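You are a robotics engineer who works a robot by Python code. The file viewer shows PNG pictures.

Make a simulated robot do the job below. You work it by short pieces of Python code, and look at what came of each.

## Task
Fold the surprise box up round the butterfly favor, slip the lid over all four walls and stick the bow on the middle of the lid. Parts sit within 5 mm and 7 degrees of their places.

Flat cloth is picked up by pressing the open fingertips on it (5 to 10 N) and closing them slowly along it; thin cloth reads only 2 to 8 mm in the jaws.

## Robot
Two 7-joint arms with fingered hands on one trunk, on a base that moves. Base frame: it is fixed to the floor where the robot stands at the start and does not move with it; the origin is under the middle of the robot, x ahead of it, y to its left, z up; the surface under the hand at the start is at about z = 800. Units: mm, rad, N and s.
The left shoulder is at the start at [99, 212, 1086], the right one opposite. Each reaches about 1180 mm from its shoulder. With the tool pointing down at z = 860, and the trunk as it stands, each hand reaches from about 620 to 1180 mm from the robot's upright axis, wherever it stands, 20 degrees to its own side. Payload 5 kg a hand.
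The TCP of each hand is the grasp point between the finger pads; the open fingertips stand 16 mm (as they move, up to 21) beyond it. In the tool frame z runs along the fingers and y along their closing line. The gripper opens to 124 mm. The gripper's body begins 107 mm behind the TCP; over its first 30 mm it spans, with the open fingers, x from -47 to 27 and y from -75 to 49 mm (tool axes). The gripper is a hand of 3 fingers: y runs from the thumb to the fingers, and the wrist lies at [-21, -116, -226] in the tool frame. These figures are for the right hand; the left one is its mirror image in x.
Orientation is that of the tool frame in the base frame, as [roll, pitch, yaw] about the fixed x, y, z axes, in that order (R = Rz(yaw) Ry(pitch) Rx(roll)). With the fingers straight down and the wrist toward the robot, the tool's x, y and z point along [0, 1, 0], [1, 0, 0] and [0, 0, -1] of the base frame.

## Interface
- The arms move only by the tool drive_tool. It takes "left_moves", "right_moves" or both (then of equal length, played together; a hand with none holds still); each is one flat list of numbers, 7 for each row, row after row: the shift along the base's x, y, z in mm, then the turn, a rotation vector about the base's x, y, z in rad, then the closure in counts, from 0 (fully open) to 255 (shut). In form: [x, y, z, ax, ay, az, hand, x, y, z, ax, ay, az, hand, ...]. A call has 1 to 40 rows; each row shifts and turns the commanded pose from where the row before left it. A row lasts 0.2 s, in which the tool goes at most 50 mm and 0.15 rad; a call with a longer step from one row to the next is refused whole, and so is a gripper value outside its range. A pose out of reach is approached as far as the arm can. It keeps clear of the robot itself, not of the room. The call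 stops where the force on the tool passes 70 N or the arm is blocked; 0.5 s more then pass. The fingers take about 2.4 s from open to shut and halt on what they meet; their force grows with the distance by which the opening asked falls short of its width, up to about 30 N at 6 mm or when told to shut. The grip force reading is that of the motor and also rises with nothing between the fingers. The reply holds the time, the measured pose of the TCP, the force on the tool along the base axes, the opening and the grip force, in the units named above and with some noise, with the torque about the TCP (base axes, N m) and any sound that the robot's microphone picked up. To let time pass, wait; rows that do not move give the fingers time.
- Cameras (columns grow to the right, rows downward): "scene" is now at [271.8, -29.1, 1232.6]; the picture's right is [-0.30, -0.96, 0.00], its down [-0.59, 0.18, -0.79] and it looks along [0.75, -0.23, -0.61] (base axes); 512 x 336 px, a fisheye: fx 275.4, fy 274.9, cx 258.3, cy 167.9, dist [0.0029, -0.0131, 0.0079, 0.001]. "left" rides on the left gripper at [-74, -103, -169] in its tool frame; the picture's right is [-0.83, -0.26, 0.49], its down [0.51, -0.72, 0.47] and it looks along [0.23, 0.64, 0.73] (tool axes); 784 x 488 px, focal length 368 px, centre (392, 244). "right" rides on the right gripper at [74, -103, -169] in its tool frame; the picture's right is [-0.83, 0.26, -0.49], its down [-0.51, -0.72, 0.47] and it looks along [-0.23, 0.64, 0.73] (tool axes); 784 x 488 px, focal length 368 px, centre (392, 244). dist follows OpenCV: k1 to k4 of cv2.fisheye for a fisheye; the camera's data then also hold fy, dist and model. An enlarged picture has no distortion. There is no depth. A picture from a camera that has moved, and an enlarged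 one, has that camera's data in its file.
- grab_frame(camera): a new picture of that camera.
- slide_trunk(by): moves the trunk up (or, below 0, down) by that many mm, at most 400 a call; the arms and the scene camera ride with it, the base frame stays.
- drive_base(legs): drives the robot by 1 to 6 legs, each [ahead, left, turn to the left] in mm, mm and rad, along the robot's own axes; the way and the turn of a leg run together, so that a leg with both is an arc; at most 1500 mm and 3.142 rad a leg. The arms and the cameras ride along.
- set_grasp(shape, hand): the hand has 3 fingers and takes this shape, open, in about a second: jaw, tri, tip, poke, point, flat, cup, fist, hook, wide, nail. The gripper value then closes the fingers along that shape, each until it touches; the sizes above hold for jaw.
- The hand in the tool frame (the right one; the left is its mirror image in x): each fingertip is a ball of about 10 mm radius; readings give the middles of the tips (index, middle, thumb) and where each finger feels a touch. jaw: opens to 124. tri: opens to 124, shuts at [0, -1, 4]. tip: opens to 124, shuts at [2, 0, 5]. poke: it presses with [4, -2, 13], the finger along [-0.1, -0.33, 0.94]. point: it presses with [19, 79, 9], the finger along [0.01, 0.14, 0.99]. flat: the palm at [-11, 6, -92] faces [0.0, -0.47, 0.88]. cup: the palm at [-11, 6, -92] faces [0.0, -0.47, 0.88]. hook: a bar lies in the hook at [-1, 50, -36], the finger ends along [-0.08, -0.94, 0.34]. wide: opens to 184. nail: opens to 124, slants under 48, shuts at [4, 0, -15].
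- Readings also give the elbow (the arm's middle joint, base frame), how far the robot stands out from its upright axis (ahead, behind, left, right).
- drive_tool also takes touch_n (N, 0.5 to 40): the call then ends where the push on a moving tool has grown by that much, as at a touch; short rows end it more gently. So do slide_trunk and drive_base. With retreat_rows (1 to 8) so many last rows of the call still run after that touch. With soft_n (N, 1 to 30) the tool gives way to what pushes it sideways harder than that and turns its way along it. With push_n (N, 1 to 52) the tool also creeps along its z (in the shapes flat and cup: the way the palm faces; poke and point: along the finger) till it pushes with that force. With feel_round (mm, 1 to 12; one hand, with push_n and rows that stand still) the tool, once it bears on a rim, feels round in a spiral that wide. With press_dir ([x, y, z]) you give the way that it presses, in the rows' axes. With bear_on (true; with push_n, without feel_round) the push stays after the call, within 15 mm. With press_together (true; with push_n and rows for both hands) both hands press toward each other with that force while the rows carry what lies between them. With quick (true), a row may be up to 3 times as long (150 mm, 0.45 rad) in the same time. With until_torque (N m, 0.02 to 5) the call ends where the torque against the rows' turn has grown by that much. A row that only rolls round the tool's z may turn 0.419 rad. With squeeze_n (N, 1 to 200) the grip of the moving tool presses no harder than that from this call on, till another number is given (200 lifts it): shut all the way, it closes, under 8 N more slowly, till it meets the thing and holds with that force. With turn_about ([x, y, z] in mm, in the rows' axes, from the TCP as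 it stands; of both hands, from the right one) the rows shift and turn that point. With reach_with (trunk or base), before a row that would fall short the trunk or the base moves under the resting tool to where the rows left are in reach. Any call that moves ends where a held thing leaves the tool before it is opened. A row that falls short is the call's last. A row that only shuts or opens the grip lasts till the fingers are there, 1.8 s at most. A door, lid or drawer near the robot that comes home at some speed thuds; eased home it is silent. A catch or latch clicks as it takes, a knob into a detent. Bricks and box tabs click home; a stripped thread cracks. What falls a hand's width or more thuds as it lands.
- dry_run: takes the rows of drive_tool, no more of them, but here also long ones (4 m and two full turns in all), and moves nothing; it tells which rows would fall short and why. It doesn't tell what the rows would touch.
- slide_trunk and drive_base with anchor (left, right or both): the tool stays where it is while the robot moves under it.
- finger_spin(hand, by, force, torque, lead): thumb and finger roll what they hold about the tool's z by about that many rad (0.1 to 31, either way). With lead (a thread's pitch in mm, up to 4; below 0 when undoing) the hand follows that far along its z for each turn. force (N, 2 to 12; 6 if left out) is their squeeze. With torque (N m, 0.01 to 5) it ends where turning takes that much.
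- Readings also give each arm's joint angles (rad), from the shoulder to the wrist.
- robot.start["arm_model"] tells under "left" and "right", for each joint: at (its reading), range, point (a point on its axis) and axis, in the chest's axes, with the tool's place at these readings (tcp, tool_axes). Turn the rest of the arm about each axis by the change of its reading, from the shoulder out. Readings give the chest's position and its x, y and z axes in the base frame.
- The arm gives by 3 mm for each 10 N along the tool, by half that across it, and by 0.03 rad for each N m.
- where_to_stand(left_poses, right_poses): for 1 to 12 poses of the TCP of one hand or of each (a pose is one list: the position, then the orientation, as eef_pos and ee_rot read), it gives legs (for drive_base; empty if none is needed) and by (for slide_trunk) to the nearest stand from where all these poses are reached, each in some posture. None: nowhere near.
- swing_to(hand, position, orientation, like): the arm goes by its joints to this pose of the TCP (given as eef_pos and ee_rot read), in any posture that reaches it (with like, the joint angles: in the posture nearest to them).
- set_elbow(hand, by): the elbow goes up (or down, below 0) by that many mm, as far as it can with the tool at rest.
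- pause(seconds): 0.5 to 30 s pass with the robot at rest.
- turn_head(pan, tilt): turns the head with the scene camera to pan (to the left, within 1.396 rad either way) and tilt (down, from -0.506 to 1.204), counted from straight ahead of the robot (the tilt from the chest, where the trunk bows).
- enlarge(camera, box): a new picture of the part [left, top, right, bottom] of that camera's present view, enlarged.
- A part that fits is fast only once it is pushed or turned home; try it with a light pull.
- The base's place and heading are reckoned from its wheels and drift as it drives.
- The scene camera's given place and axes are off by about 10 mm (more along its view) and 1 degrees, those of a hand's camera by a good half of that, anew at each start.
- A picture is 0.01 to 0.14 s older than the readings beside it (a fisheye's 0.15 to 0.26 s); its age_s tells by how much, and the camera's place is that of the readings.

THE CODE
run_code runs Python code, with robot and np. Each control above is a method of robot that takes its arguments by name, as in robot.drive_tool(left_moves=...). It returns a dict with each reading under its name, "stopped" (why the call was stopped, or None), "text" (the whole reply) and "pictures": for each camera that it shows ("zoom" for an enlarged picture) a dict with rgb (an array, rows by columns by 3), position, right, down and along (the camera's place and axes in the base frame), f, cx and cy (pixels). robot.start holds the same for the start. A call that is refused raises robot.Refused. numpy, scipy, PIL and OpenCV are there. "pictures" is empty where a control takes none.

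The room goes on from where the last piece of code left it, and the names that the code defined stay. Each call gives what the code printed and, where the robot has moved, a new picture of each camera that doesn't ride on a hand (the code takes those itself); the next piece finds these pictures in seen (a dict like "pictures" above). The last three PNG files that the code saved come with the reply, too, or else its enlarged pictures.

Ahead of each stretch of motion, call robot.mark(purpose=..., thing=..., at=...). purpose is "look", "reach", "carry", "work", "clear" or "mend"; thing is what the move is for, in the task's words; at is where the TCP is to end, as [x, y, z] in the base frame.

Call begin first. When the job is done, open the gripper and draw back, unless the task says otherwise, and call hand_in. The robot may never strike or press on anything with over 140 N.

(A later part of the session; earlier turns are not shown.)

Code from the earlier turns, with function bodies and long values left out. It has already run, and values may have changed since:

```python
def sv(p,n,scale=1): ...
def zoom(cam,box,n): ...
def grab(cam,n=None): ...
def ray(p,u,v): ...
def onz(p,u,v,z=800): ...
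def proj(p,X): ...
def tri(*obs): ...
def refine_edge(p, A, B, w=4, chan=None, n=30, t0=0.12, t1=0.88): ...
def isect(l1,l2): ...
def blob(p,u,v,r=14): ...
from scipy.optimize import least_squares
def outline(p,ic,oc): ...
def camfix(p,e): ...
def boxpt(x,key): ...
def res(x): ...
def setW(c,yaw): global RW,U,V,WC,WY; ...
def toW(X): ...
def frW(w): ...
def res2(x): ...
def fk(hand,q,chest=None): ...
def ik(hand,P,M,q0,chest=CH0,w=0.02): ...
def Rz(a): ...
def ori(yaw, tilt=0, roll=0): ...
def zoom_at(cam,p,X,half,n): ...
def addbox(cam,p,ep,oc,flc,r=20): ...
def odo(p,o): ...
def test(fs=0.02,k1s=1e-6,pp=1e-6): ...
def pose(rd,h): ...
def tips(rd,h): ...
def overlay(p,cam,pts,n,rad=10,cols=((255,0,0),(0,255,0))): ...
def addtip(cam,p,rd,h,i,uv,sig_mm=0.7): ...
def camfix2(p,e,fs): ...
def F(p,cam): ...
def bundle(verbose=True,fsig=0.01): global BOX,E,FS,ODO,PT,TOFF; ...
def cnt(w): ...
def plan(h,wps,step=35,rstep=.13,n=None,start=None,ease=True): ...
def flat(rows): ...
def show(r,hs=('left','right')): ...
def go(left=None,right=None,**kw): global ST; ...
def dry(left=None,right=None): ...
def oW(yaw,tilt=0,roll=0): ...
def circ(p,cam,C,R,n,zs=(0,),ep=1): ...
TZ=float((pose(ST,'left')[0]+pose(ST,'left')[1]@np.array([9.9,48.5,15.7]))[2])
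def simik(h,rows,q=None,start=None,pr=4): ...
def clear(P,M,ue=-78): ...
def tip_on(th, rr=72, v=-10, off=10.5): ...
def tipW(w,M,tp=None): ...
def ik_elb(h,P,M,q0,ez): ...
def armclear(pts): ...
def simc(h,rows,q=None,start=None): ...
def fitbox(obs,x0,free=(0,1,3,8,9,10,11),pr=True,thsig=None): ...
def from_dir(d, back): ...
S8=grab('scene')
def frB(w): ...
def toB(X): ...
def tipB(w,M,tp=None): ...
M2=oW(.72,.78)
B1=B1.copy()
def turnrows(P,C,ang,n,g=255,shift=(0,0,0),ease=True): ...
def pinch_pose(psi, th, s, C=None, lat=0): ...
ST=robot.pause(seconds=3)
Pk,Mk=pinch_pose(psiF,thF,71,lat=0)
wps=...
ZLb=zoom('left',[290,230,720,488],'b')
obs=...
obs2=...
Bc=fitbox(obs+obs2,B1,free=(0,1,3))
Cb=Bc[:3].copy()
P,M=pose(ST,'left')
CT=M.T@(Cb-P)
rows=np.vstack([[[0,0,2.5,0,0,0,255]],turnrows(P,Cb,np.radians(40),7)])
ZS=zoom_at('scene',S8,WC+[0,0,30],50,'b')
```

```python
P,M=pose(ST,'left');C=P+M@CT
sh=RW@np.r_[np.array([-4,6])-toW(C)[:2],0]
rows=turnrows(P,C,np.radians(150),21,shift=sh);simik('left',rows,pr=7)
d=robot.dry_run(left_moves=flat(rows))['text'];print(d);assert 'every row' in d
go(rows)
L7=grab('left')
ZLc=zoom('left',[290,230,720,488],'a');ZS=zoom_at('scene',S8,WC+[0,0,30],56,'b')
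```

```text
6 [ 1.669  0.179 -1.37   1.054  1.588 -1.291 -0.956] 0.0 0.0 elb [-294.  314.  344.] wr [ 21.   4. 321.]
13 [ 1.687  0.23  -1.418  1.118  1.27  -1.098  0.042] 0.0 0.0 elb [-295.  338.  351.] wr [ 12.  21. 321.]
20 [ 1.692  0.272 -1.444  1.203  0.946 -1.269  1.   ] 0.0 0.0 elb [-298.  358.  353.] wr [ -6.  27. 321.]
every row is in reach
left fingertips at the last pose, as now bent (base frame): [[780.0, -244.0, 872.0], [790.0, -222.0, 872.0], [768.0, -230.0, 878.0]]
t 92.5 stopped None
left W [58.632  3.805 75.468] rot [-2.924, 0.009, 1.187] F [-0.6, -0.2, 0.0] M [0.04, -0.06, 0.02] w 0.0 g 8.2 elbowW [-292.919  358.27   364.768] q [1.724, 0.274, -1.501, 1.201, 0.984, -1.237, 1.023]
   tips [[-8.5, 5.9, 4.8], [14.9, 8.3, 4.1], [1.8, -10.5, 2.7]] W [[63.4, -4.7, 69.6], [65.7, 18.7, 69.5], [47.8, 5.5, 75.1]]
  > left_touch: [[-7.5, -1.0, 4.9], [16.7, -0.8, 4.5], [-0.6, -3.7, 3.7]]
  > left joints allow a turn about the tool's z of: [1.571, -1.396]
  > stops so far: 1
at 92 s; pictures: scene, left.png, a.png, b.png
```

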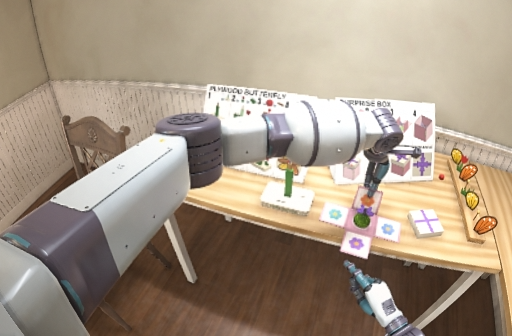

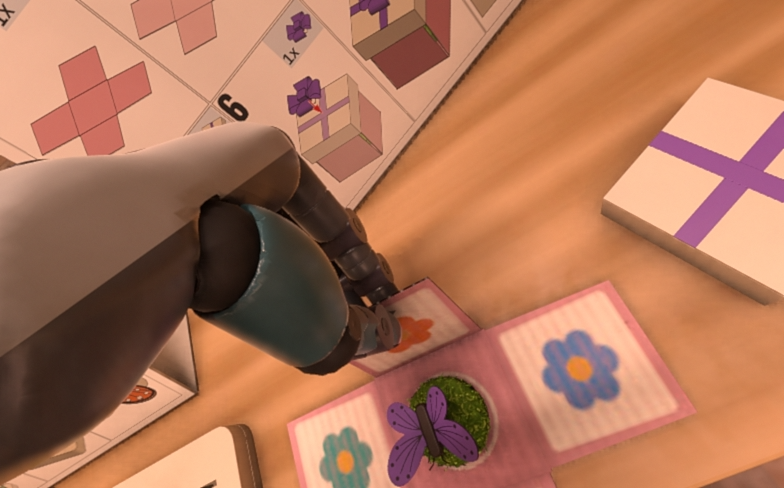

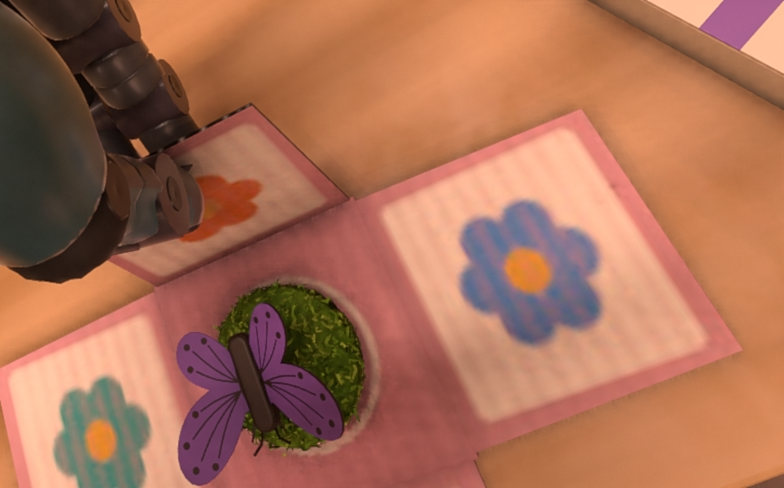

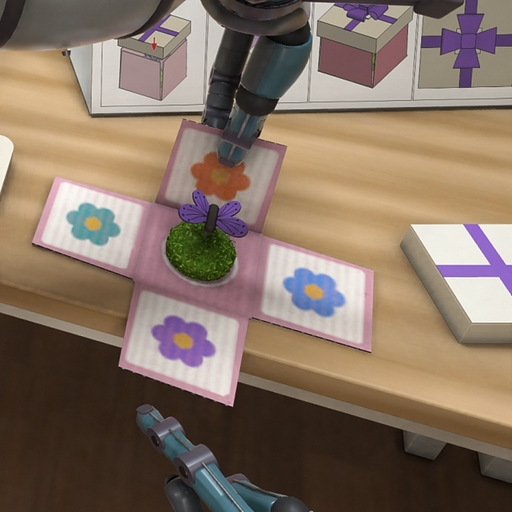

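```python
x0=B1.copy();x0[3]=WY+np.radians(178);x0[10]=1.35
obs=[('left',ZLc,('oa',1),(742,351)),('left',ZLc,('ob',1),(582,109)),('left',ZLc,('fl',1),blob(ZLc,527,270,36)),('left',ZLc,('fl',3),blob(ZLc,100,441,32))]
obs2=[('scene',ZS,('oa',1),(372,352)),('scene',ZS,('ob',1),(374,271)),('scene',ZS,('ob',3),(32,243)),('scene',ZS,('oa',3),(55,177)),('scene',ZS,('oa',0),(119,367)),('scene',ZS,('ob',0),(232,406)),('scene',ZS,('fl',1),blob(ZS,314,292,18)),('scene',ZS,('fl',3),blob(ZS,93,224,18)),('scene',ZS,('fl',0),blob(ZS,183,341,18))]
Ba=fitbox(obs,x0,free=(0,1,3));Bb=fitbox(obs2,x0,free=(0,1,3));Bc=fitbox(obs+obs2,x0,free=(0,1,3));Cb=Bc[:3].copy();yb=Bc[3]-WY-np.pi
print('edge',toW(onz(F(ZS,'scene'),20,297,TZ)),toW(onz(F(ZS,'scene'),490,425,TZ)))
def lift1(MR,v=8):
    w1=[tipB([-148,v-12,-31],MR),tipB([-116,v,-31],MR)]
    w2=[tipB([-116+87*(1-np.cos(t)),v,-27+87*np.sin(t)],MR) for t in(0.05,.25,.47,.7)]+[tipB(tip_on(.87,61,v),MR)]
    return w1,w2
MR=oW(.72,.95)
w1,w2=lift1(MR,4)
rows=np.vstack([plan('right',w1,step=20,ease=False),plan('right',w2,step=14,start=w1[-1])]);o,err,Q=simc('right',rows);print(len(rows),o,err,[clear(*w) for w in w1+w2])
```

```text
centre W [-6.671  5.718  0.   ] yaw 178.7 walls B L F R [ 0.     0.    77.349  0.   ] res 7.2
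centre W [-5.817 10.018  0.   ] yaw 178.0 walls B L F R [ 0.     0.    77.349  0.   ] res 2.8
centre W [-5.493  8.479  0.   ] yaw 178.4 walls B L F R [ 0.     0.    77.349  0.   ] res 11.7
edge [-99.645 137.387  -1.213] [ -84.474 -193.2     -1.213]
10 [49, 49, 52, 52, 52, 53, 55, 57, 59, 60] 0.0 [(79, 0), (47, 0), (47, 0), (45, 0), (42, 4), (35, 4), (35, 4)]
at 92 s; pictures: none, as the robot has not moved
```

```python
assert min(o)>20 and err<1
robot.mark(purpose='work',thing='surprise box back wall',at=w2[-1][0].tolist())
go(right=rows)
ZLc=zoom('left',[290,230,720,488],'a');ZS=zoom_at('scene',S8,WC+[0,0,30],56,'b');show(ST,['left'])
```

```text
t 94.9 stopped None
right W [-116.393  -29.57   -23.832] rot [2.194, 0.002, 1.894] F [0.7, -0.7, -0.3] M [-0.03, 0.01, -0.02] w 0.0 g 0.0 elbowW [-648.968 -450.774  116.968] q [0.625, 0.714, -0.75, 1.707, -2.8, -0.208, -2.813]
   tips [[18.4, 77.0, 0.8], [-13.9, -8.9, -70.6], [23.0, 36.4, -32.8]] W [[-94.2, 14.4, 38.2], [-154.4, -81.1, 10.2], [-135.6, -15.7, 24.8]]
  > left_touch: [[-7.3, -0.2, 5.3], [14.9, -0.5, 3.9], [0.5, -1.7, 4.1]]
  > right joints allow a turn about the tool's z of: [1.222, -0.524]
  > stops so far: 1
t 94.9 stopped None
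left W [58.424  4.044 75.368] rot [-2.924, 0.007, 1.185] F [-0.6, -0.1, -0.6] M [-0.02, -0.03, -0.02] w 0.0 g 7.7 elbowW [-298.343  356.985  369.068] q [1.724, 0.274, -1.501, 1.201, 0.984, -1.237, 1.021]
   tips [[-8.5, 5.9, 4.8], [14.6, 8.0, 5.2], [-0.6, -9.7, 2.9]] W [[63.2, -4.5, 69.5], [65.0, 18.7, 68.5], [48.3, 3.3, 74.6]]
  > left_touch: [[-7.3, -0.2, 5.3], [14.9, -0.5, 3.9], [0.5, -1.7, 4.1]]
  > right joints allow a turn about the tool's z of: [1.222, -0.524]
  > stops so far: 1
at 95 s; pictures: scene, a.png, b.png
```

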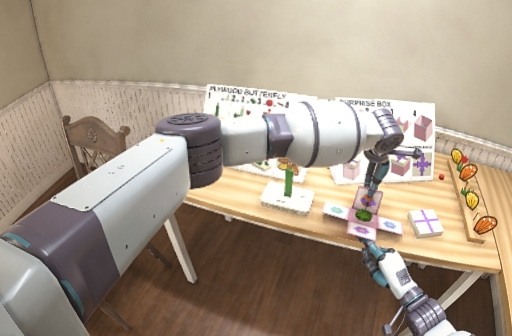

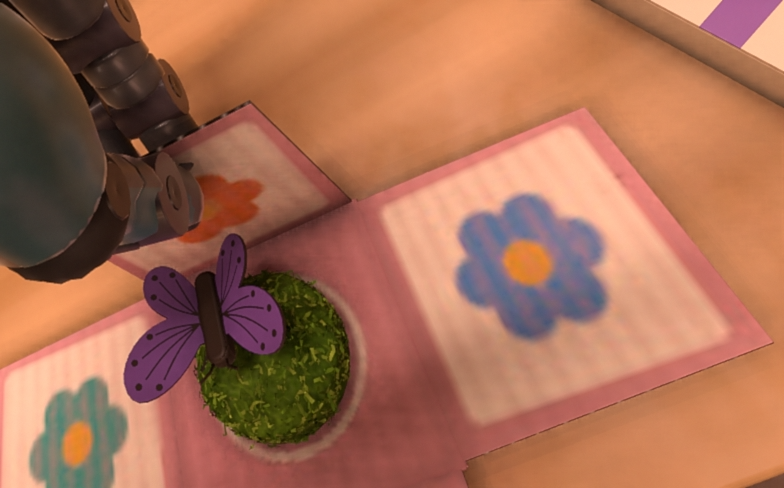

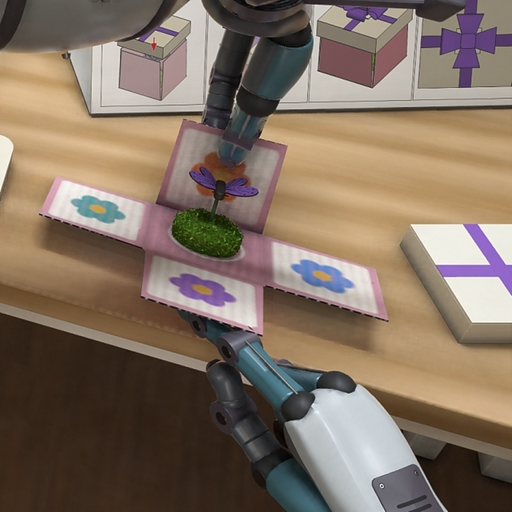

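```python
zs=F(ZS,'scene');zl=F(ZLc,'left')
def onv(q,uv,v):
    o,d=ray(q,*uv);ob=toB(o);db=Rz(WY+yb).T@d;return ob+db*(v-ob[1])/db[1]
X,e=tri((zs,388,320),(zl,774,343));print('L near corner',toB(X),e)
X2,e=tri((zs,378,269),(zl,585,107));print('L far corner',toB(X2),e)
d=toB(X)-toB(X2);print('pitch',np.degrees(np.arctan2(d[2],-d[0])))
a=toB(tri((zs,263,284),(zl,466,462))[0]);print('inner corner',a)
# outer corner of the lifted wall: on the ray, 88.5 from the hinge corner
o,dd=ray(zs,264,334);ts=np.linspace(500,900,4001);pp=np.array([toB(o+dd*t) for t in ts]);k=np.argmin(np.abs(np.linalg.norm(pp-a,axis=1)-88.5)+(pp[:,2]>90)*1e3);print(pp[k],np.degrees(np.arctan2(pp[k][2]-a[2],a[0]-pp[k][0])))
w=[tipB([-104,4,12],MR),tipB([-114,4,-12],MR),tipB([-116,4,-31],MR)]
rows=plan('right',w,step=11);o,err,Q=simc('right',rows);assert min(o)>20 and err<1
robot.mark(purpose='mend',thing='surprise box back wall',at=w[-1][0].tolist())
go(right=rows)
ZLc=zoom('left',[290,230,720,488],'a');ZS=zoom_at('scene',S8,WC+[0,0,30],56,'b')
```

```text
L near corner [ -36.34  -130.998   32.089] [2.0, 2.0]
L far corner [  39.181 -131.719    6.185] [1.3, 1.3]
pitch 18.93244625151846
inner corner [-39.423 -45.533  32.03 ]
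[-119.117  -40.112   70.173] 25.576370266707247
t 97.0 stopped None
right W [-143.454  -28.061  -95.732] rot [2.193, 0.001, 1.893] F [0.1, -0.1, -0.6] M [0.02, 0.01, 0.03] w 0.0 g 0.0 elbowW [-665.021 -433.304   99.568] q [0.564, 0.665, -0.768, 1.595, -2.831, -0.33, -2.855]
   tips [[18.4, 77.0, 0.8], [-13.9, -8.9, -70.6], [23.0, 36.4, -32.8]] W [[-121.3, 15.8, -33.6], [-181.5, -79.6, -61.8], [-162.7, -14.3, -47.1]]
  > left_touch: [[-7.7, -0.7, 5.3], [16.2, -0.6, 3.7], [0.6, -1.5, 3.4]]
  > right joints allow a turn about the tool's z of: [0.873, -0.349]
  > stops so far: 1
at 97 s; pictures: scene, a.png, b.png
```

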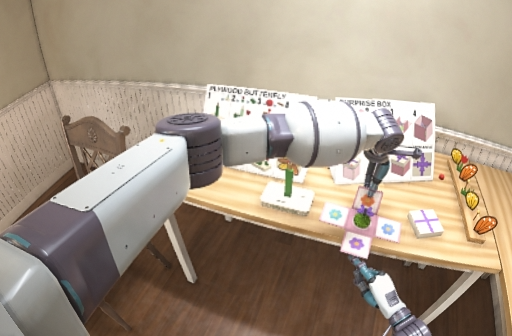

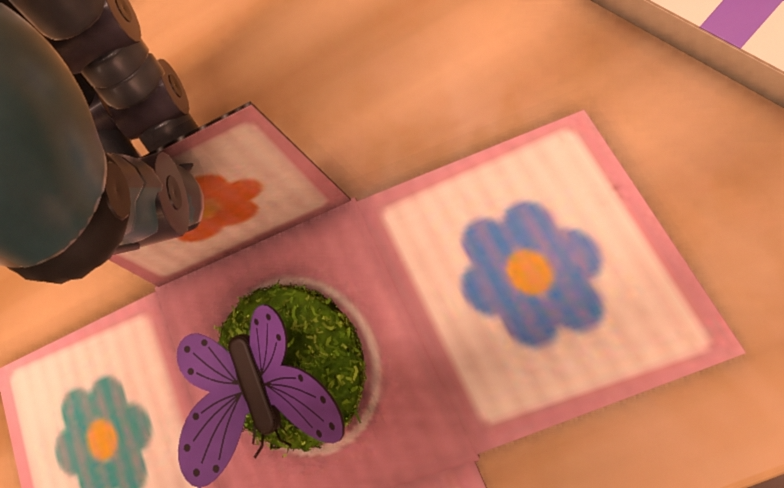

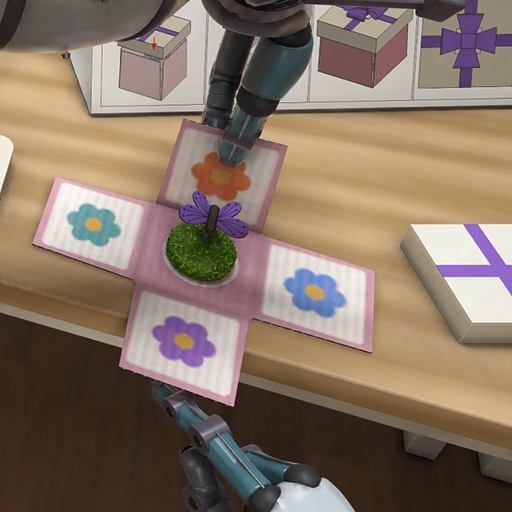

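```python
P,M=pose(ST,'left')
robot.mark(purpose='mend',thing='surprise box',at=frB([8,0,14]).tolist())
go(np.array([[0,0,-2,0,0,0,255],[0,0,0,0,0,0,cnt(26)]]))
Mq=oW(-np.pi/2+yb,tilt=-0.012)
P,M=pose(ST,'left')
wps=[(P-M[:,2]*38,M,cnt(50)),(frB([25,0,116]),oW(yb-.8,-.1),cnt(100)),(frB([8,0,100]),Mq,cnt(120))]
rows=plan('left',wps,step=22,rstep=.13);d=robot.dry_run(left_moves=flat(rows))['text'];print(len(rows),d);assert 'every row' in d
go(rows)
L8=grab('left');ZS=zoom_at('scene',S8,WC+[0,0,30],56,'b')
```

```text
t 98.5 stopped None
left W [57.532  4.106 73.468] rot [-2.924, 0.007, 1.185] F [-1.0, 0.3, -0.8] M [-0.03, 0.04, -0.03] w 25.8 g 0.1 elbowW [-294.55   359.323  366.068] q [1.723, 0.272, -1.503, 1.199, 0.983, -1.236, 1.021]
   tips [[-8.6, 21.6, 5.5], [15.9, 24.0, 5.4], [-0.3, -24.0, 2.7]] W [[77.5, -4.4, 63.5], [79.7, 20.1, 62.9], [33.5, 3.6, 76.0]]
  > left joints allow a turn about the tool's z of: [1.571, -1.396]
  > stops so far: 1
16 every row is in reach
left fingertips at the last pose, as now bent (base frame): [[713.0, -226.0, 897.0], [735.0, -237.0, 897.0], [740.0, -187.0, 900.0]]
t 102.2 stopped None
left W [  3.024   8.047 100.768] rot [-3.13, -0.004, -0.428] F [1.0, 0.3, -0.3] M [0.04, 0.04, -0.01] w 102.5 g 0.2 elbowW [-315.84   401.586  337.768] q [1.646, 0.365, -1.314, 1.166, 1.733, -1.159, -0.944]
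   tips [[-9.4, 59.8, 5.5], [15.9, 58.9, 4.8], [-0.2, -61.3, 3.8]] W [[-8.3, -51.3, 94.5], [17.0, -51.3, 95.3], [4.9, 69.4, 97.7]]
  > left joints allow a turn about the tool's z of: [1.222, -3.84]
  > stops so far: 1
at 102 s; pictures: scene, left.png, b.png
```

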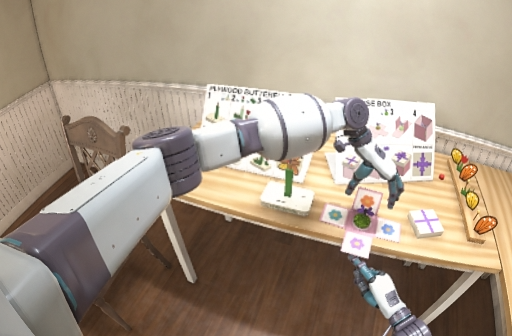

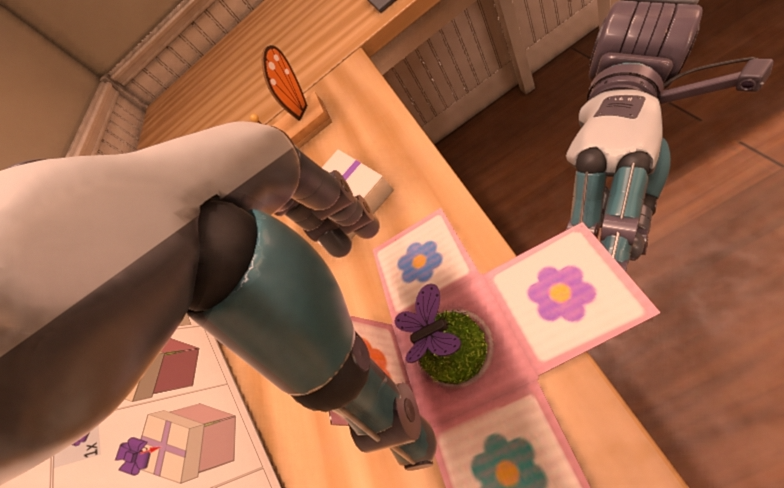

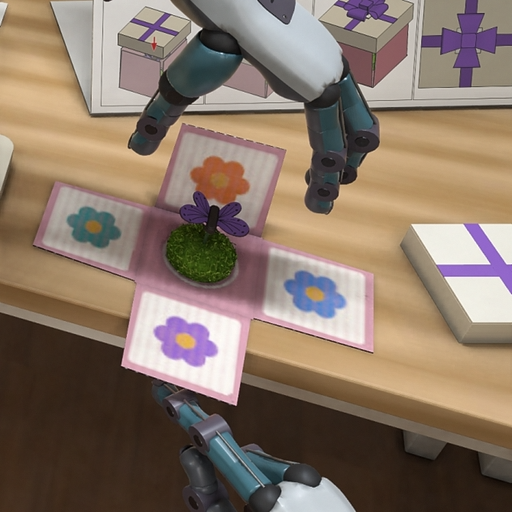

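```python
ZL=zoom('left',[345,195,675,488],'a');ZLf=zoom('left',[380,275,520,400],'b')
```

```text
at 102 s; pictures: a.png, b.png
```

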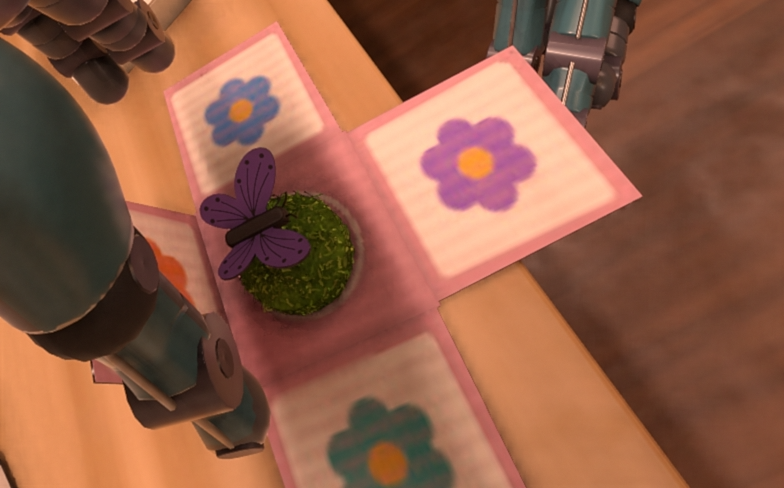

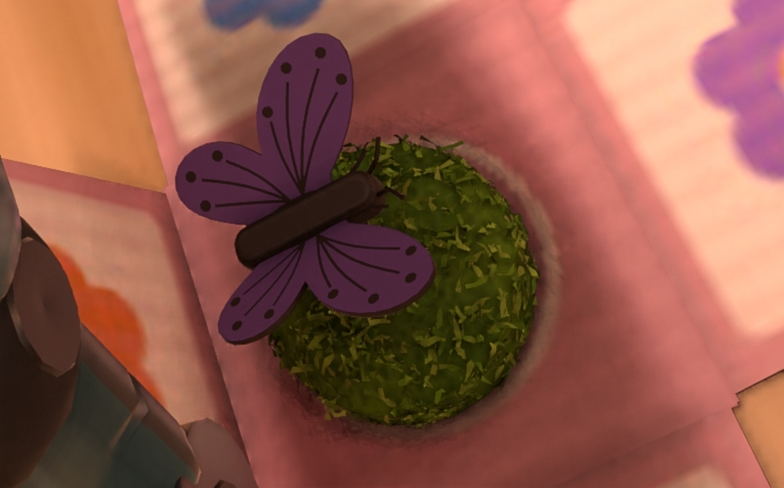

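```python
obs=[('left',ZL,('oa',1),(277,22)),('left',ZL,('ob',1),(164,93)),('left',ZL,('oa',0),(642,196)),('left',ZL,('ob',0),(513,46)),('left',ZL,('fl',1),blob(ZL,241,110,18)),('left',ZL,('fl',3),blob(ZL,388,464,23)),('left',ZL,('fl',0),blob(ZL,476,162,26))]
Bc=fitbox(obs,x0,free=(0,1,3,8));Cb=Bc[:3].copy();yb=Bc[3]-WY-np.pi
zf=F(ZLf,'left')
def cfit(P,R=None):
    P=np.array(P)[:,:2];s=least_squares(lambda c:np.linalg.norm(P-c[:2],axis=1)-(R or c[2]),np.r_[P.mean(0),27.]);return s.x,np.abs(s.fun).max().round(1)
ring=[toB(onz(zf,*q,WC[2])) for q in[(470,150),(520,188),(548,240),(551,295),(533,350),(500,395),(450,424),(400,432)]]
disc=[toB(onz(zf,*q,WC[2])) for q in[(524,225),(538,275),(530,325),(505,372),(465,407),(420,424),(380,424)]]
print('ring',cfit(ring),'disc',cfit(disc,26))
for n,q,z in(('fore L',(330,34),59),('fore L front',(353,70),57.5),('fore R',(433,262),59),('head',(366,183),52),('tail',(243,240),52),('hind L',(178,180),56),('hind R',(228,340),56)):print(n,toB(onz(zf,*q,WC[2]+z)))
```

```text
centre W [-8.087  8.235  0.   ] yaw 178.6 walls B L F R [ 0.99   0.    77.349  0.   ] res 1.9
ring (array([ 0.395, -0.536, 28.823]), np.float64(0.3)) disc (array([ 1.105,  0.774, 27.   ]), np.float64(0.7))
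fore L [-18.475 -22.882  59.   ]
fore L front [-19.357 -15.272  57.5  ]
fore R [-19.254  21.863  59.   ]
head [-12.39    1.725  52.   ]
tail [11.931  0.338 52.   ]
hind L [ 18.523 -13.863  56.   ]
hind R [18.671 16.709 56.   ]
at 102 s; pictures: none, as the robot has not moved
```

```python
g=round(cnt(120));Mq=oW(-np.pi/2+yb,tilt=-0.014)
robot.mark(purpose='reach',thing='surprise box',at=frB([8,0,14]).tolist())
go(plan('left',[(frB([8,0,19]),Mq,g)],step=22))
go(np.array([[0,0,-1.5,0,0,0,g]]*2+[[0,0,0,0,0,0,g]]*2),push_n=6,bear_on=True)
w1,w2=lift1(MR,8)
w=[w1[1]]+w2
rows=plan('right',w,step=14);o,err,Q=simc('right',rows);print(o,err);assert min(o)>20 and err<1
robot.mark(purpose='work',thing='surprise box back wall',at=w[-1][0].tolist())
go(right=rows)
ZL=zoom('left',[250,100,720,450],'a')
```

```text
t 103.9 stopped None
left W [ 0.455  9.793 17.968] rot [-3.119, 0.002, -0.416] F [0.7, 0.1, -0.6] M [0.01, 0.02, 0.01] w 116.4 g 0.0 elbowW [-323.064  388.502  302.068] q [1.562, 0.335, -1.332, 1.091, 1.705, -1.096, -1.012]
   tips [[-8.9, 69.0, 4.7], [16.2, 69.4, 5.4], [-0.5, -70.1, 3.3]] W [[-9.9, -58.9, 11.7], [15.2, -59.8, 11.0], [1.4, 79.9, 16.3]]
  > left joints allow a turn about the tool's z of: [1.047, -3.84]
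  > stops so far: 1
t 104.8 stopped None
left W [ 0.517  8.085 14.068] rot [-3.133, -0.002, -0.415] F [-0.2, 1.9, 5.5] M [-0.42, 0.1, -0.01] w 116.0 g 0.0 elbowW [-326.449  387.525  298.868] q [1.552, 0.333, -1.323, 1.084, 1.709, -1.087, -1.026]
   tips [[-8.9, 69.0, 4.7], [15.1, 69.4, 4.7], [-0.5, -70.1, 3.3]] W [[-9.8, -60.7, 8.8], [14.2, -61.6, 8.8], [1.4, 78.2, 11.4]]
  > left_touch: [-, [11.6, 72.2, 15.0], -]
  > left joints allow a turn about the tool's z of: [0.873, -3.84]
  > stops so far: 1
[53, 54, 54, 56, 57, 59, 61] 0.0
t 106.6 stopped None
right W [-120.87   -25.585  -23.332] rot [2.19, 0.001, 1.897] F [-0.9, -0.3, -0.2] M [-0.05, -0.01, 0.01] w 118.7 g 0.1 elbowW [-647.945 -450.889  118.268] q [0.62, 0.712, -0.752, 1.71, -2.8, -0.211, -2.817]
   tips [[18.4, 77.0, 0.8], [-13.9, -8.9, -70.6], [23.0, 36.4, -32.8]] W [[-99.0, 18.2, 38.9], [-158.8, -77.4, 10.4], [-140.3, -12.0, 25.3]]
  > left_touch: [-, [11.8, 72.4, 15.4], -]
  > right_touch: [[13.4, 86.8, 3.8], -, -]
  > right joints allow a turn about the tool's z of: [1.222, -0.524]
  > stops so far: 1
at 107 s; pictures: scene, a.png
```

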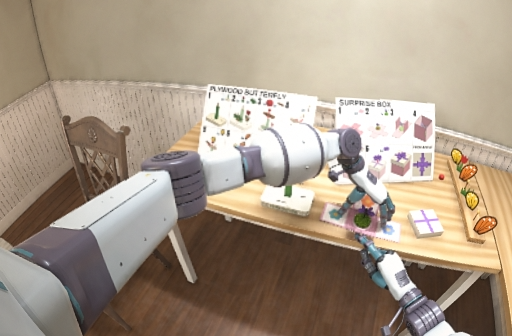

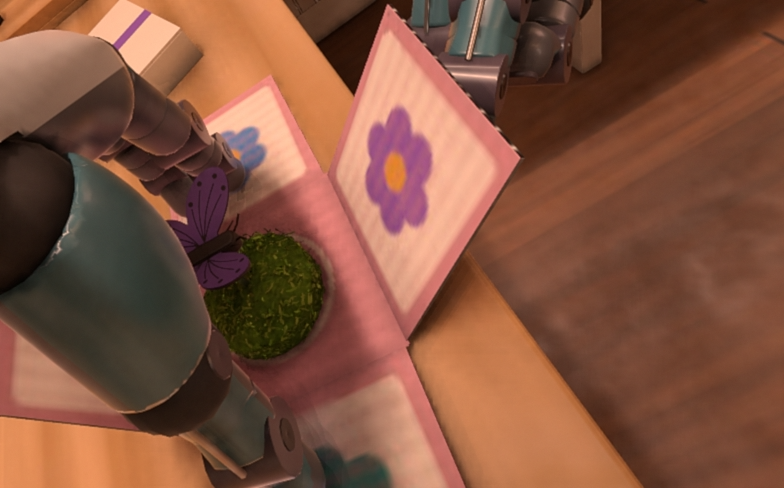

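```python
w3=[tipB(tip_on(1.2,63,11),oW(.72,.86)),tipB(tip_on(1.56,63,12),M2),tipB(tip_on(1.92,64,12),oW(.72,.7))]
r3=plan('right',w3,step=12);o,err,Q=simc('right',r3);print(o,err,[clear(*w) for w in w3]);assert min(o)>20 and err<1
robot.mark(purpose='work',thing='surprise box back wall',at=w3[-1][0].tolist())
go(right=r3)
ZLa=zoom('left',[250,100,720,450],'a');ZSa=zoom_at('scene',S8,WC+[0,0,30],45,'b');print(toB(tips(ST,'right')[0]))
```

```text
[63, 70, 78, 88, 100, 113, 120] 0.0 [(36, 5), (33, 5), (30, 8)]
t 108.5 stopped None
right W [-71.432 -33.48   11.668] rot [2.439, -0.004, 1.894] F [-0.2, 0.1, 0.4] M [0.0, -0.01, 0.01] w 0.1 g 0.1 elbowW [-565.893 -483.763  185.068] q [0.927, 0.817, -0.976, 1.756, -2.683, 0.103, -2.702]
   tips [[20.0, 78.1, 0.0], [-13.9, -8.9, -70.6], [23.0, 36.4, -32.8]] W [[-39.6, 20.6, 62.2], [-101.6, -78.6, 59.7], [-81.5, -12.0, 60.3]]
  > left_touch: [[-22.5, 41.5, -63.4], [11.1, 74.3, 15.9], -]
  > right_touch: [[15.6, 87.8, 6.8], -, -]
  > right joints allow a turn about the tool's z of: [0.698, -1.396]
  > stops so far: 1
[-31.767  11.644  62.216]
at 108 s; pictures: scene, a.png, b.png
```

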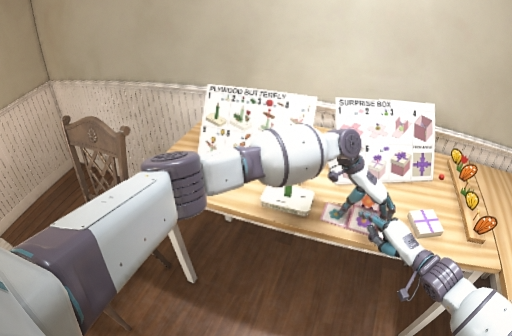

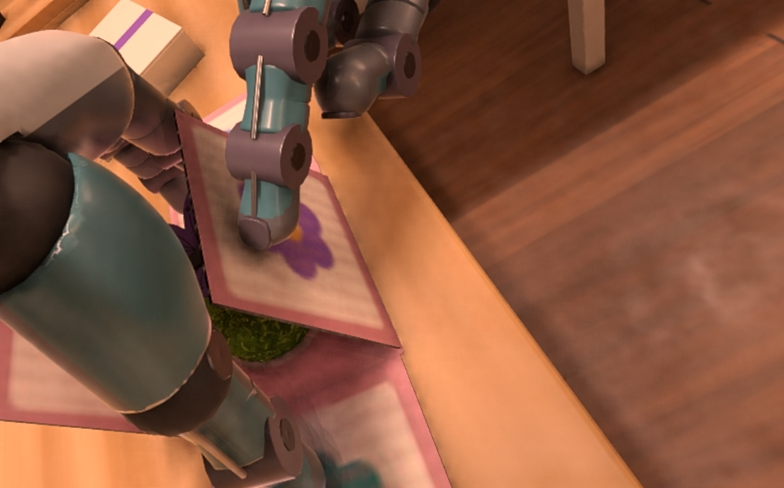

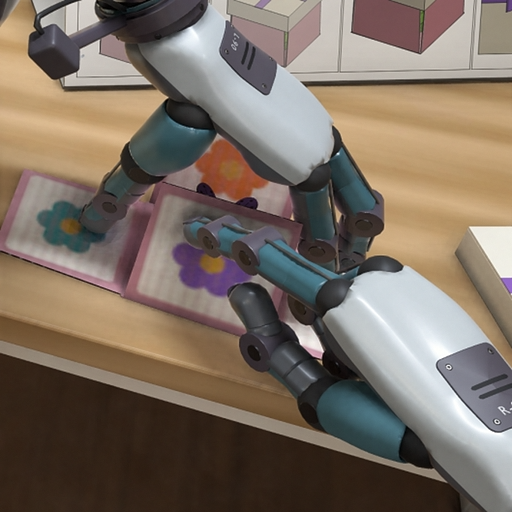

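```python
X=tri((F(ZLa,'left'),213,302),(F(ZSa,'scene'),161,181));print('held',toB(X[0]),X[1],toB(onz(F(ZLa,'left'),401,349,WC[2])))
w4=[tipB(tip_on(1.5,64,12),M2),tipB(tip_on(1.0,66,10),oW(.72,.86)),tipB([-125,0,8],MR),tipB([-158,-25,-31],MR)]
r4=plan('right',w4,step=24);o,err,Q=simc('right',r4);print(o,err);assert min(o)>20 and err<1
robot.mark(purpose='clear',thing='surprise box back wall',at=w4[-1][0].tolist())
go(right=r4)
ZL=zoom('left',[250,100,720,450],'a');ZS=zoom_at('scene',S8,WC+[0,0,30],50,'b')
```

```text
held [-17.716  41.177  84.162] [0.0, 0.0] [-41.828  42.775   0.   ]
[107, 87, 72, 63, 57, 53, 52, 52, 52] 0.0
t 110.8 stopped None
right W [-188.756  -57.659  -94.832] rot [2.19, 0.001, 1.905] F [-0.5, -0.5, 0.6] M [-0.01, 0.03, 0.03] w 118.9 g 0.1 elbowW [-705.523 -459.602  111.768] q [0.466, 0.733, -0.721, 1.667, -2.838, -0.37, -2.854]
   tips [[18.4, 78.1, -0.1], [-13.9, -8.9, -70.6], [23.0, 36.4, -32.8]] W [[-167.3, -13.7, -31.2], [-226.3, -109.7, -61.1], [-208.3, -44.2, -46.2]]
  > left_touch: [-, [11.1, 70.6, 16.4], -]
  > right joints allow a turn about the tool's z of: [1.047, -0.349]
  > stops so far: 1
at 111 s; pictures: scene, a.png, b.png
```

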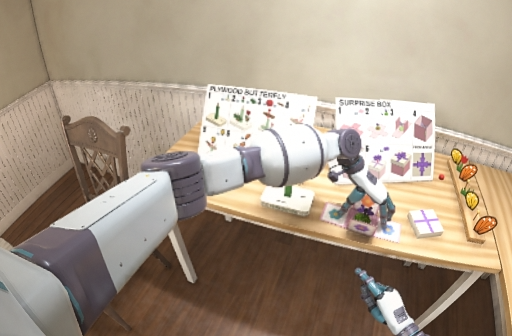

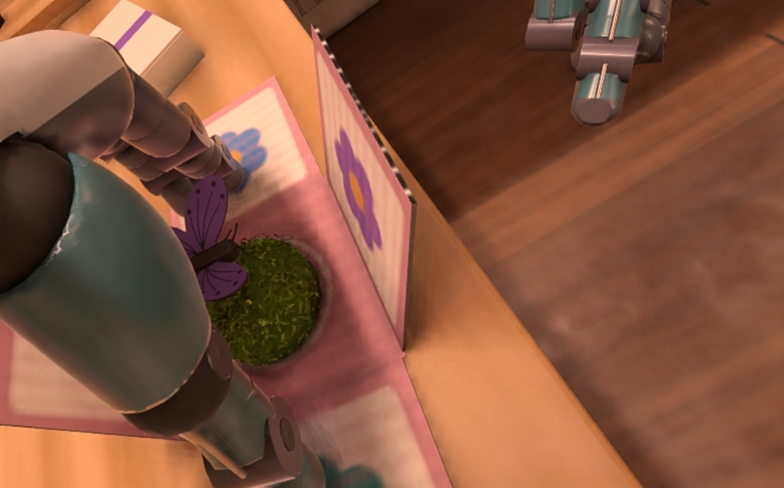

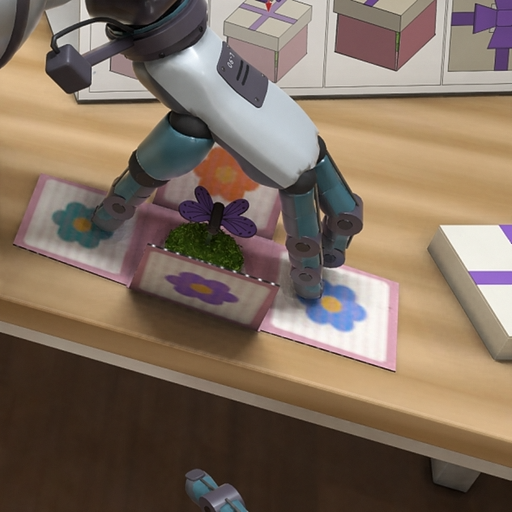

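```python
x0=Bc.copy();x0[5]=88.5;x0[8]=1.2
obs=[('left',ZL,('oa',1),(274,75)),('left',ZL,('oa',0),(414,199)),('left',ZL,('ob',0),(313,27)),
('scene',ZS,('oa',1),(396,370)),('scene',ZS,('ob',1),(399,284)),('scene',ZS,('ob',3),(12,244)),('scene',ZS,('oa',3),(43,174)),('scene',ZS,('oa',0),(149,245)),('scene',ZS,('ob',0),(279,287))]
Bc=fitbox(obs,x0,free=(0,1,3,8),thsig=100)
print(toB(onz(F(ZL,'left'),404,355,WC[2])))
for a,b in(((414,199),(149,245)),((313,27),(279,287))):
    X=tri((F(ZL,'left'),*a),(F(ZS,'scene'),*b));print(toB(X[0]),X[1])
```

```text
centre W [-5.816  8.333  0.   ] yaw 177.0 walls B L F R [67.08   0.    77.349  0.   ] res 11.1
[-43.084  44.769   0.   ]
[-73.666  42.134  81.582] [0.6, 0.6]
[-74.434 -36.911  78.784] [0.2, 0.2]
at 111 s; pictures: none, as the robot has not moved
```

```python
Cb=Bc[:3].copy();Cb=frW([-7.5,8.5,0]);yb=np.radians(-2.8)
w3=[tipB([-122,6,8],MR),tipB(tip_on(.98,64,12),oW(.72,.88)),tipB(tip_on(1.25,63,12),oW(.72,.85)),tipB(tip_on(1.56,63,12),M2),tipB(tip_on(1.9,64,12),oW(.72,.7))]
r3=np.vstack([plan('right',w3[:2],step=28,ease=False),plan('right',w3[2:],step=13,start=w3[1])]);o,err,Q=simc('right',r3);print(o,err);assert min(o)>20 and err<1
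robot.mark(purpose='work',thing='surprise box back wall',at=w3[-1][0].tolist())
go(right=r3)
ZLa=zoom('left',[250,100,720,450],'a');ZSa=zoom_at('scene',S8,WC+[0,0,30],45,'c')
ST=robot.pause(seconds=8);show(ST)
w4=[tipB(tip_on(1.5,64,12),M2),tipB(tip_on(1.0,66,10),oW(.72,.86)),tipB([-125,0,8],MR),tipB([-158,-25,-31],MR)]
r4=plan('right',w4,step=24);o,err,Q=simc('right',r4);assert min(o)>20 and err<1
robot.mark(purpose='clear',thing='surprise box back wall',at=w4[-1][0].tolist())
go(right=r4)
ZL=zoom('left',[250,100,720,450],'b');ZS=zoom_at('scene',S8,WC+[0,0,30],50,'c')
```

```text
[51, 52, 53, 58, 66, 69, 75, 85, 98, 112, 120] 0.0
t 113.5 stopped None
right W [-70.532 -32.78   14.168] rot [2.444, 0.007, 1.887] F [-0.3, 0.8, 0.3] M [0.02, -0.05, 0.03] w 0.0 g 0.1 elbowW [-568.139 -481.232  183.068] q [0.913, 0.808, -0.953, 1.766, -2.693, 0.127, -2.71]
   tips [[18.9, 77.7, 0.3], [-13.9, -8.9, -70.6], [23.0, 36.4, -32.8]] W [[-37.8, 20.8, 63.7], [-101.2, -77.1, 62.7], [-80.6, -10.6, 62.5]]
  > left_touch: [-, [12.3, 73.3, 16.5], -]
  > right_touch: [[13.6, 86.7, 7.3], -, -]
  > right joints allow a turn about the tool's z of: [0.698, -1.396]
  > stops so far: 1
t 121.5 stopped None
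left W [ 0.632  9.108 14.368] rot [-3.139, 0.0, -0.415] F [-0.1, 1.0, 5.8] M [-0.39, 0.16, -0.09] w 116.5 g 0.0 elbowW [-327.018  388.371  295.168] q [1.548, 0.335, -1.316, 1.082, 1.71, -1.087, -1.031]
   tips [[-9.6, 70.1, 4.0], [16.4, 70.2, 5.1], [-0.5, -70.1, 3.3]] W [[-10.4, -60.8, 10.2], [15.6, -61.4, 9.1], [1.6, 79.2, 11.2]]
right W [-70.401 -31.534  14.868] rot [2.444, 0.006, 1.888] F [-0.7, 1.2, 0.6] M [-0.02, -0.03, 0.06] w 118.8 g 0.0 elbowW [-568.139 -481.232  183.068] q [0.913, 0.806, -0.953, 1.766, -2.693, 0.129, -2.71]
   tips [[19.1, 77.7, 0.2], [-13.9, -8.9, -70.6], [23.0, 36.4, -32.8]] W [[-37.9, 22.1, 64.5], [-101.0, -75.9, 63.3], [-80.4, -9.4, 63.2]]
  > left_touch: [-, [12.0, 73.0, 16.0], -]
  > right_touch: [[13.7, 86.3, 8.2], -, -]
  > stops so far: 1
t 123.8 stopped None
right W [-187.663  -52.22   -96.732] rot [2.188, -0.006, 1.903] F [-0.7, -0.2, 0.5] M [0.03, 0.01, 0.04] w 118.8 g 0.0 elbowW [-701.961 -458.01   110.168] q [0.476, 0.731, -0.737, 1.665, -2.805, -0.37, -2.878]
   tips [[17.9, 76.4, 0.0], [-13.9, -8.9, -70.6], [23.0, 36.4, -32.8]] W [[-166.3, -9.7, -34.3], [-225.2, -104.4, -63.2], [-207.0, -39.0, -47.9]]
  > left_touch: [-, [12.3, 73.9, 15.5], -]
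  > right joints allow a turn about the tool's z of: [0.873, -0.349]
  > stops so far: 1
at 124 s; pictures: scene, a.png, b.png, c.png
```

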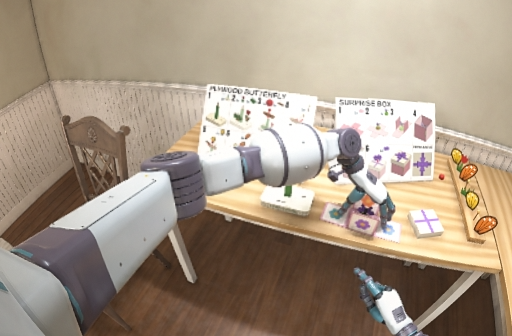

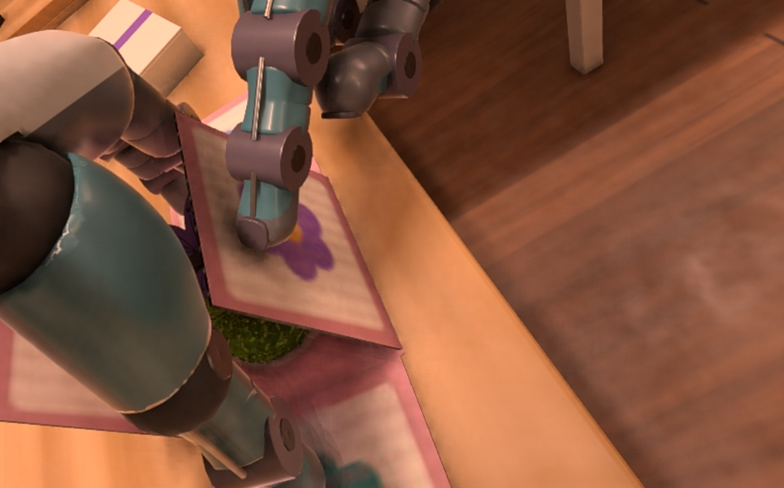

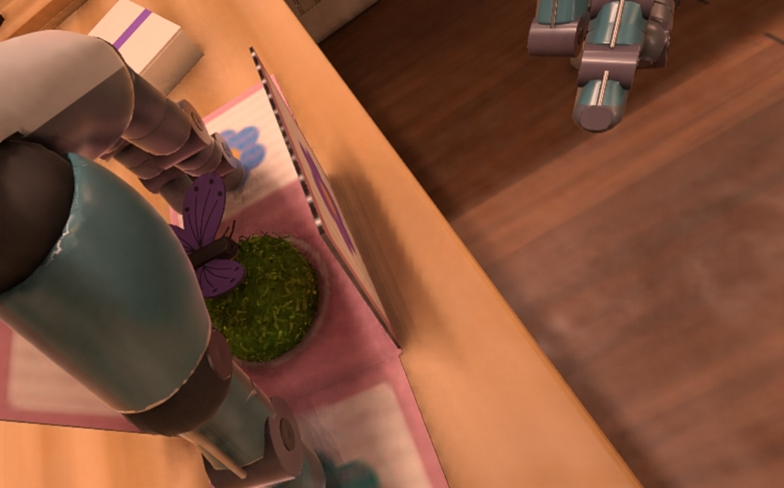

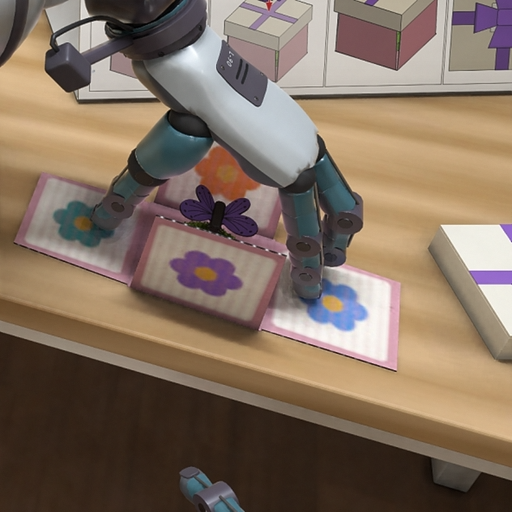

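```python
h0=toB(onz(F(ZL,'left'),401,350,WC[2]));print(h0)
for a,b in(((321,231),(158,216)),((251,47),(290,252))):
    X=tri((F(ZL,'left'),*a),(F(ZS,'scene'),*b));w=toB(X[0]);print(w,X[1],np.degrees(np.arctan2(w[2],h0[0]+.7-w[0])))
```

```text
[-42.982  42.317   0.   ]
[-52.39   39.442  86.323] [0.8, 0.8] 83.32143160643686
[-51.637 -40.255  86.633] [1.4, 1.4] 83.83722738711653
at 124 s; pictures: none, as the robot has not moved
```

```python
thF=np.radians(77.4);psiF=yb
Pk,Mk=pinch_pose(psiF,thF,71,lat=0)
wps=[(frB([8,0,70]),oW(-np.pi/2+yb+.06),cnt(112)),(frB([22,0,114]),oW(-np.pi/2+yb+.6,-.08),cnt(82)),(Pk-Mk[:,2]*38,Mk,cnt(36))]
rows=plan('left',wps,step=26,rstep=.13);d=robot.dry_run(left_moves=flat(rows))['text'];print(len(rows),d);assert 'every row' in d
robot.mark(purpose='reach',thing='surprise box front wall',at=Pk.tolist())
go(rows)
L9=grab('left');ZL=zoom('left',[290,230,720,488],'a');ZS=zoom_at('scene',S8,WC+[0,0,40],50,'b')
```

```text
15 every row is in reach
left fingertips at the last pose, as now bent (base frame): [[836.0, -273.0, 889.0], [847.0, -250.0, 888.0], [717.0, -207.0, 923.0]]
t 127.3 stopped None
left W [ 60.17    2.713 106.368] rot [-2.909, 0.008, 1.132] F [-0.2, -0.6, 0.3] M [0.02, -0.02, -0.01] w 37.4 g 0.5 elbowW [-292.496  359.854  381.768] q [1.754, 0.278, -1.482, 1.204, 1.035, -1.262, 0.946]
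   tips [[-8.5, 26.7, 5.1], [14.5, 27.3, 5.0], [0.3, -30.0, 4.1]] W [[84.6, -7.0, 95.3], [86.2, 16.0, 95.1], [30.1, 4.4, 109.3]]
  > left joints allow a turn about the tool's z of: [1.571, -1.396]
  > stops so far: 1
at 127 s; pictures: scene, left.png, a.png, b.png
```

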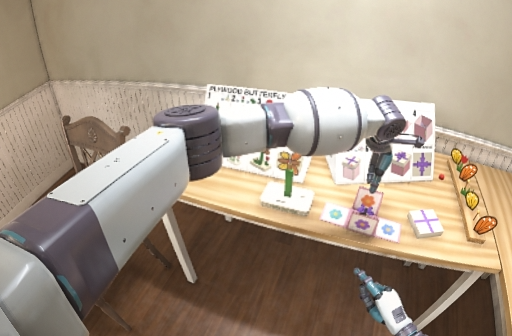

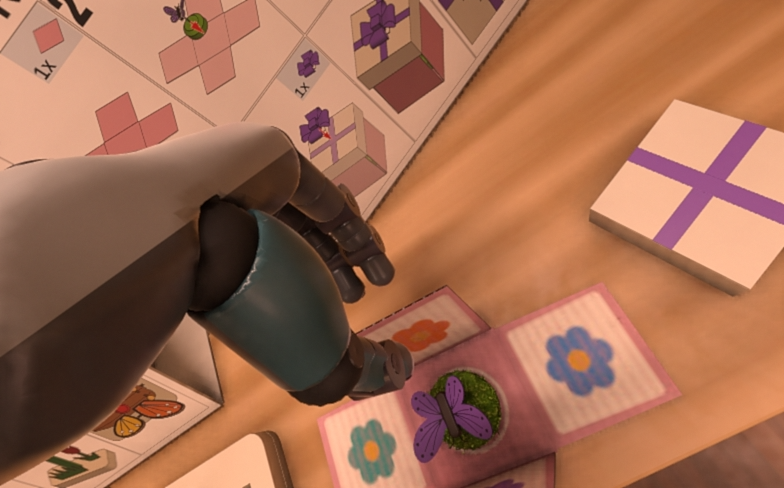

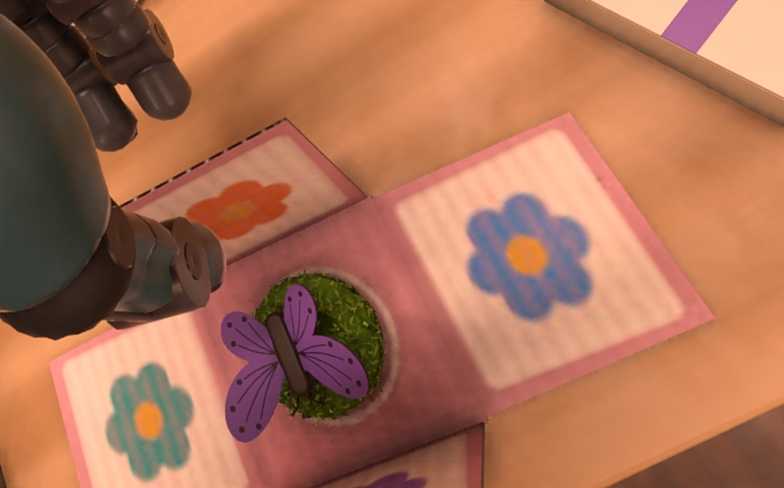

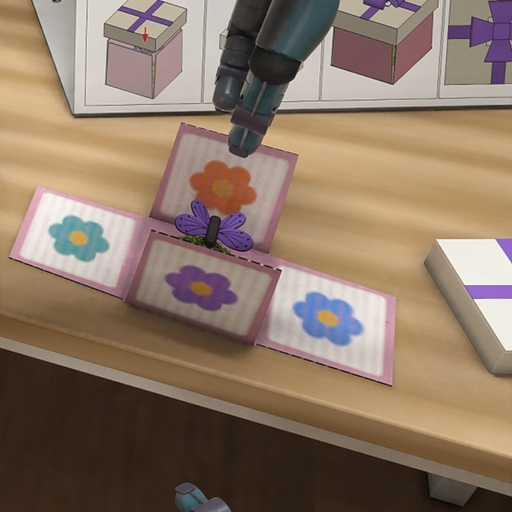

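```python
x0=Bc.copy();x0[8]=1.45
obs=[('left',ZL,('oa',1),(714,318)),('left',ZL,('ob',1),(569,113)),('left',ZL,('oa',3),(49,362)),('left',ZL,('oa',2),(286,118)),('left',ZL,('ob',0),(483,422)),('left',ZL,('fl',1),blob(ZL,525,256,30)),('left',ZL,('fl',3),blob(ZL,148,420,28))]
obs2=[('scene',ZS,('oa',1),(393,384)),('scene',ZS,('ob',1),(396,297)),('scene',ZS,('ob',3),(9,258)),('scene',ZS,('oa',3),(39,186)),('scene',ZS,('oa',0),(148,231)),('scene',ZS,('ob',0),(281,268)),('scene',ZS,('oa',2),(298,154)),('scene',ZS,('ob',2),(181,123))]
Ba=fitbox(obs,x0,free=(0,1,3,8,10),thsig=100);Bb=fitbox(obs2,x0,free=(0,1,3,8,10),thsig=100);Bc=fitbox(obs+obs2,x0,free=(0,1,3,8,10),thsig=100)
```

```text
centre W [-7.429  6.489  0.   ] yaw 177.1 walls B L F R [100.48    0.     73.988   0.   ] res 55.7
centre W [-4.448  9.89   0.   ] yaw 177.0 walls B L F R [80.276  0.    78.807  0.   ] res 4.7
centre W [-6.981  7.407  0.   ] yaw 177.1 walls B L F R [84.161  0.    74.174  0.   ] res 109.8
at 127 s; pictures: none, as the robot has not moved
```

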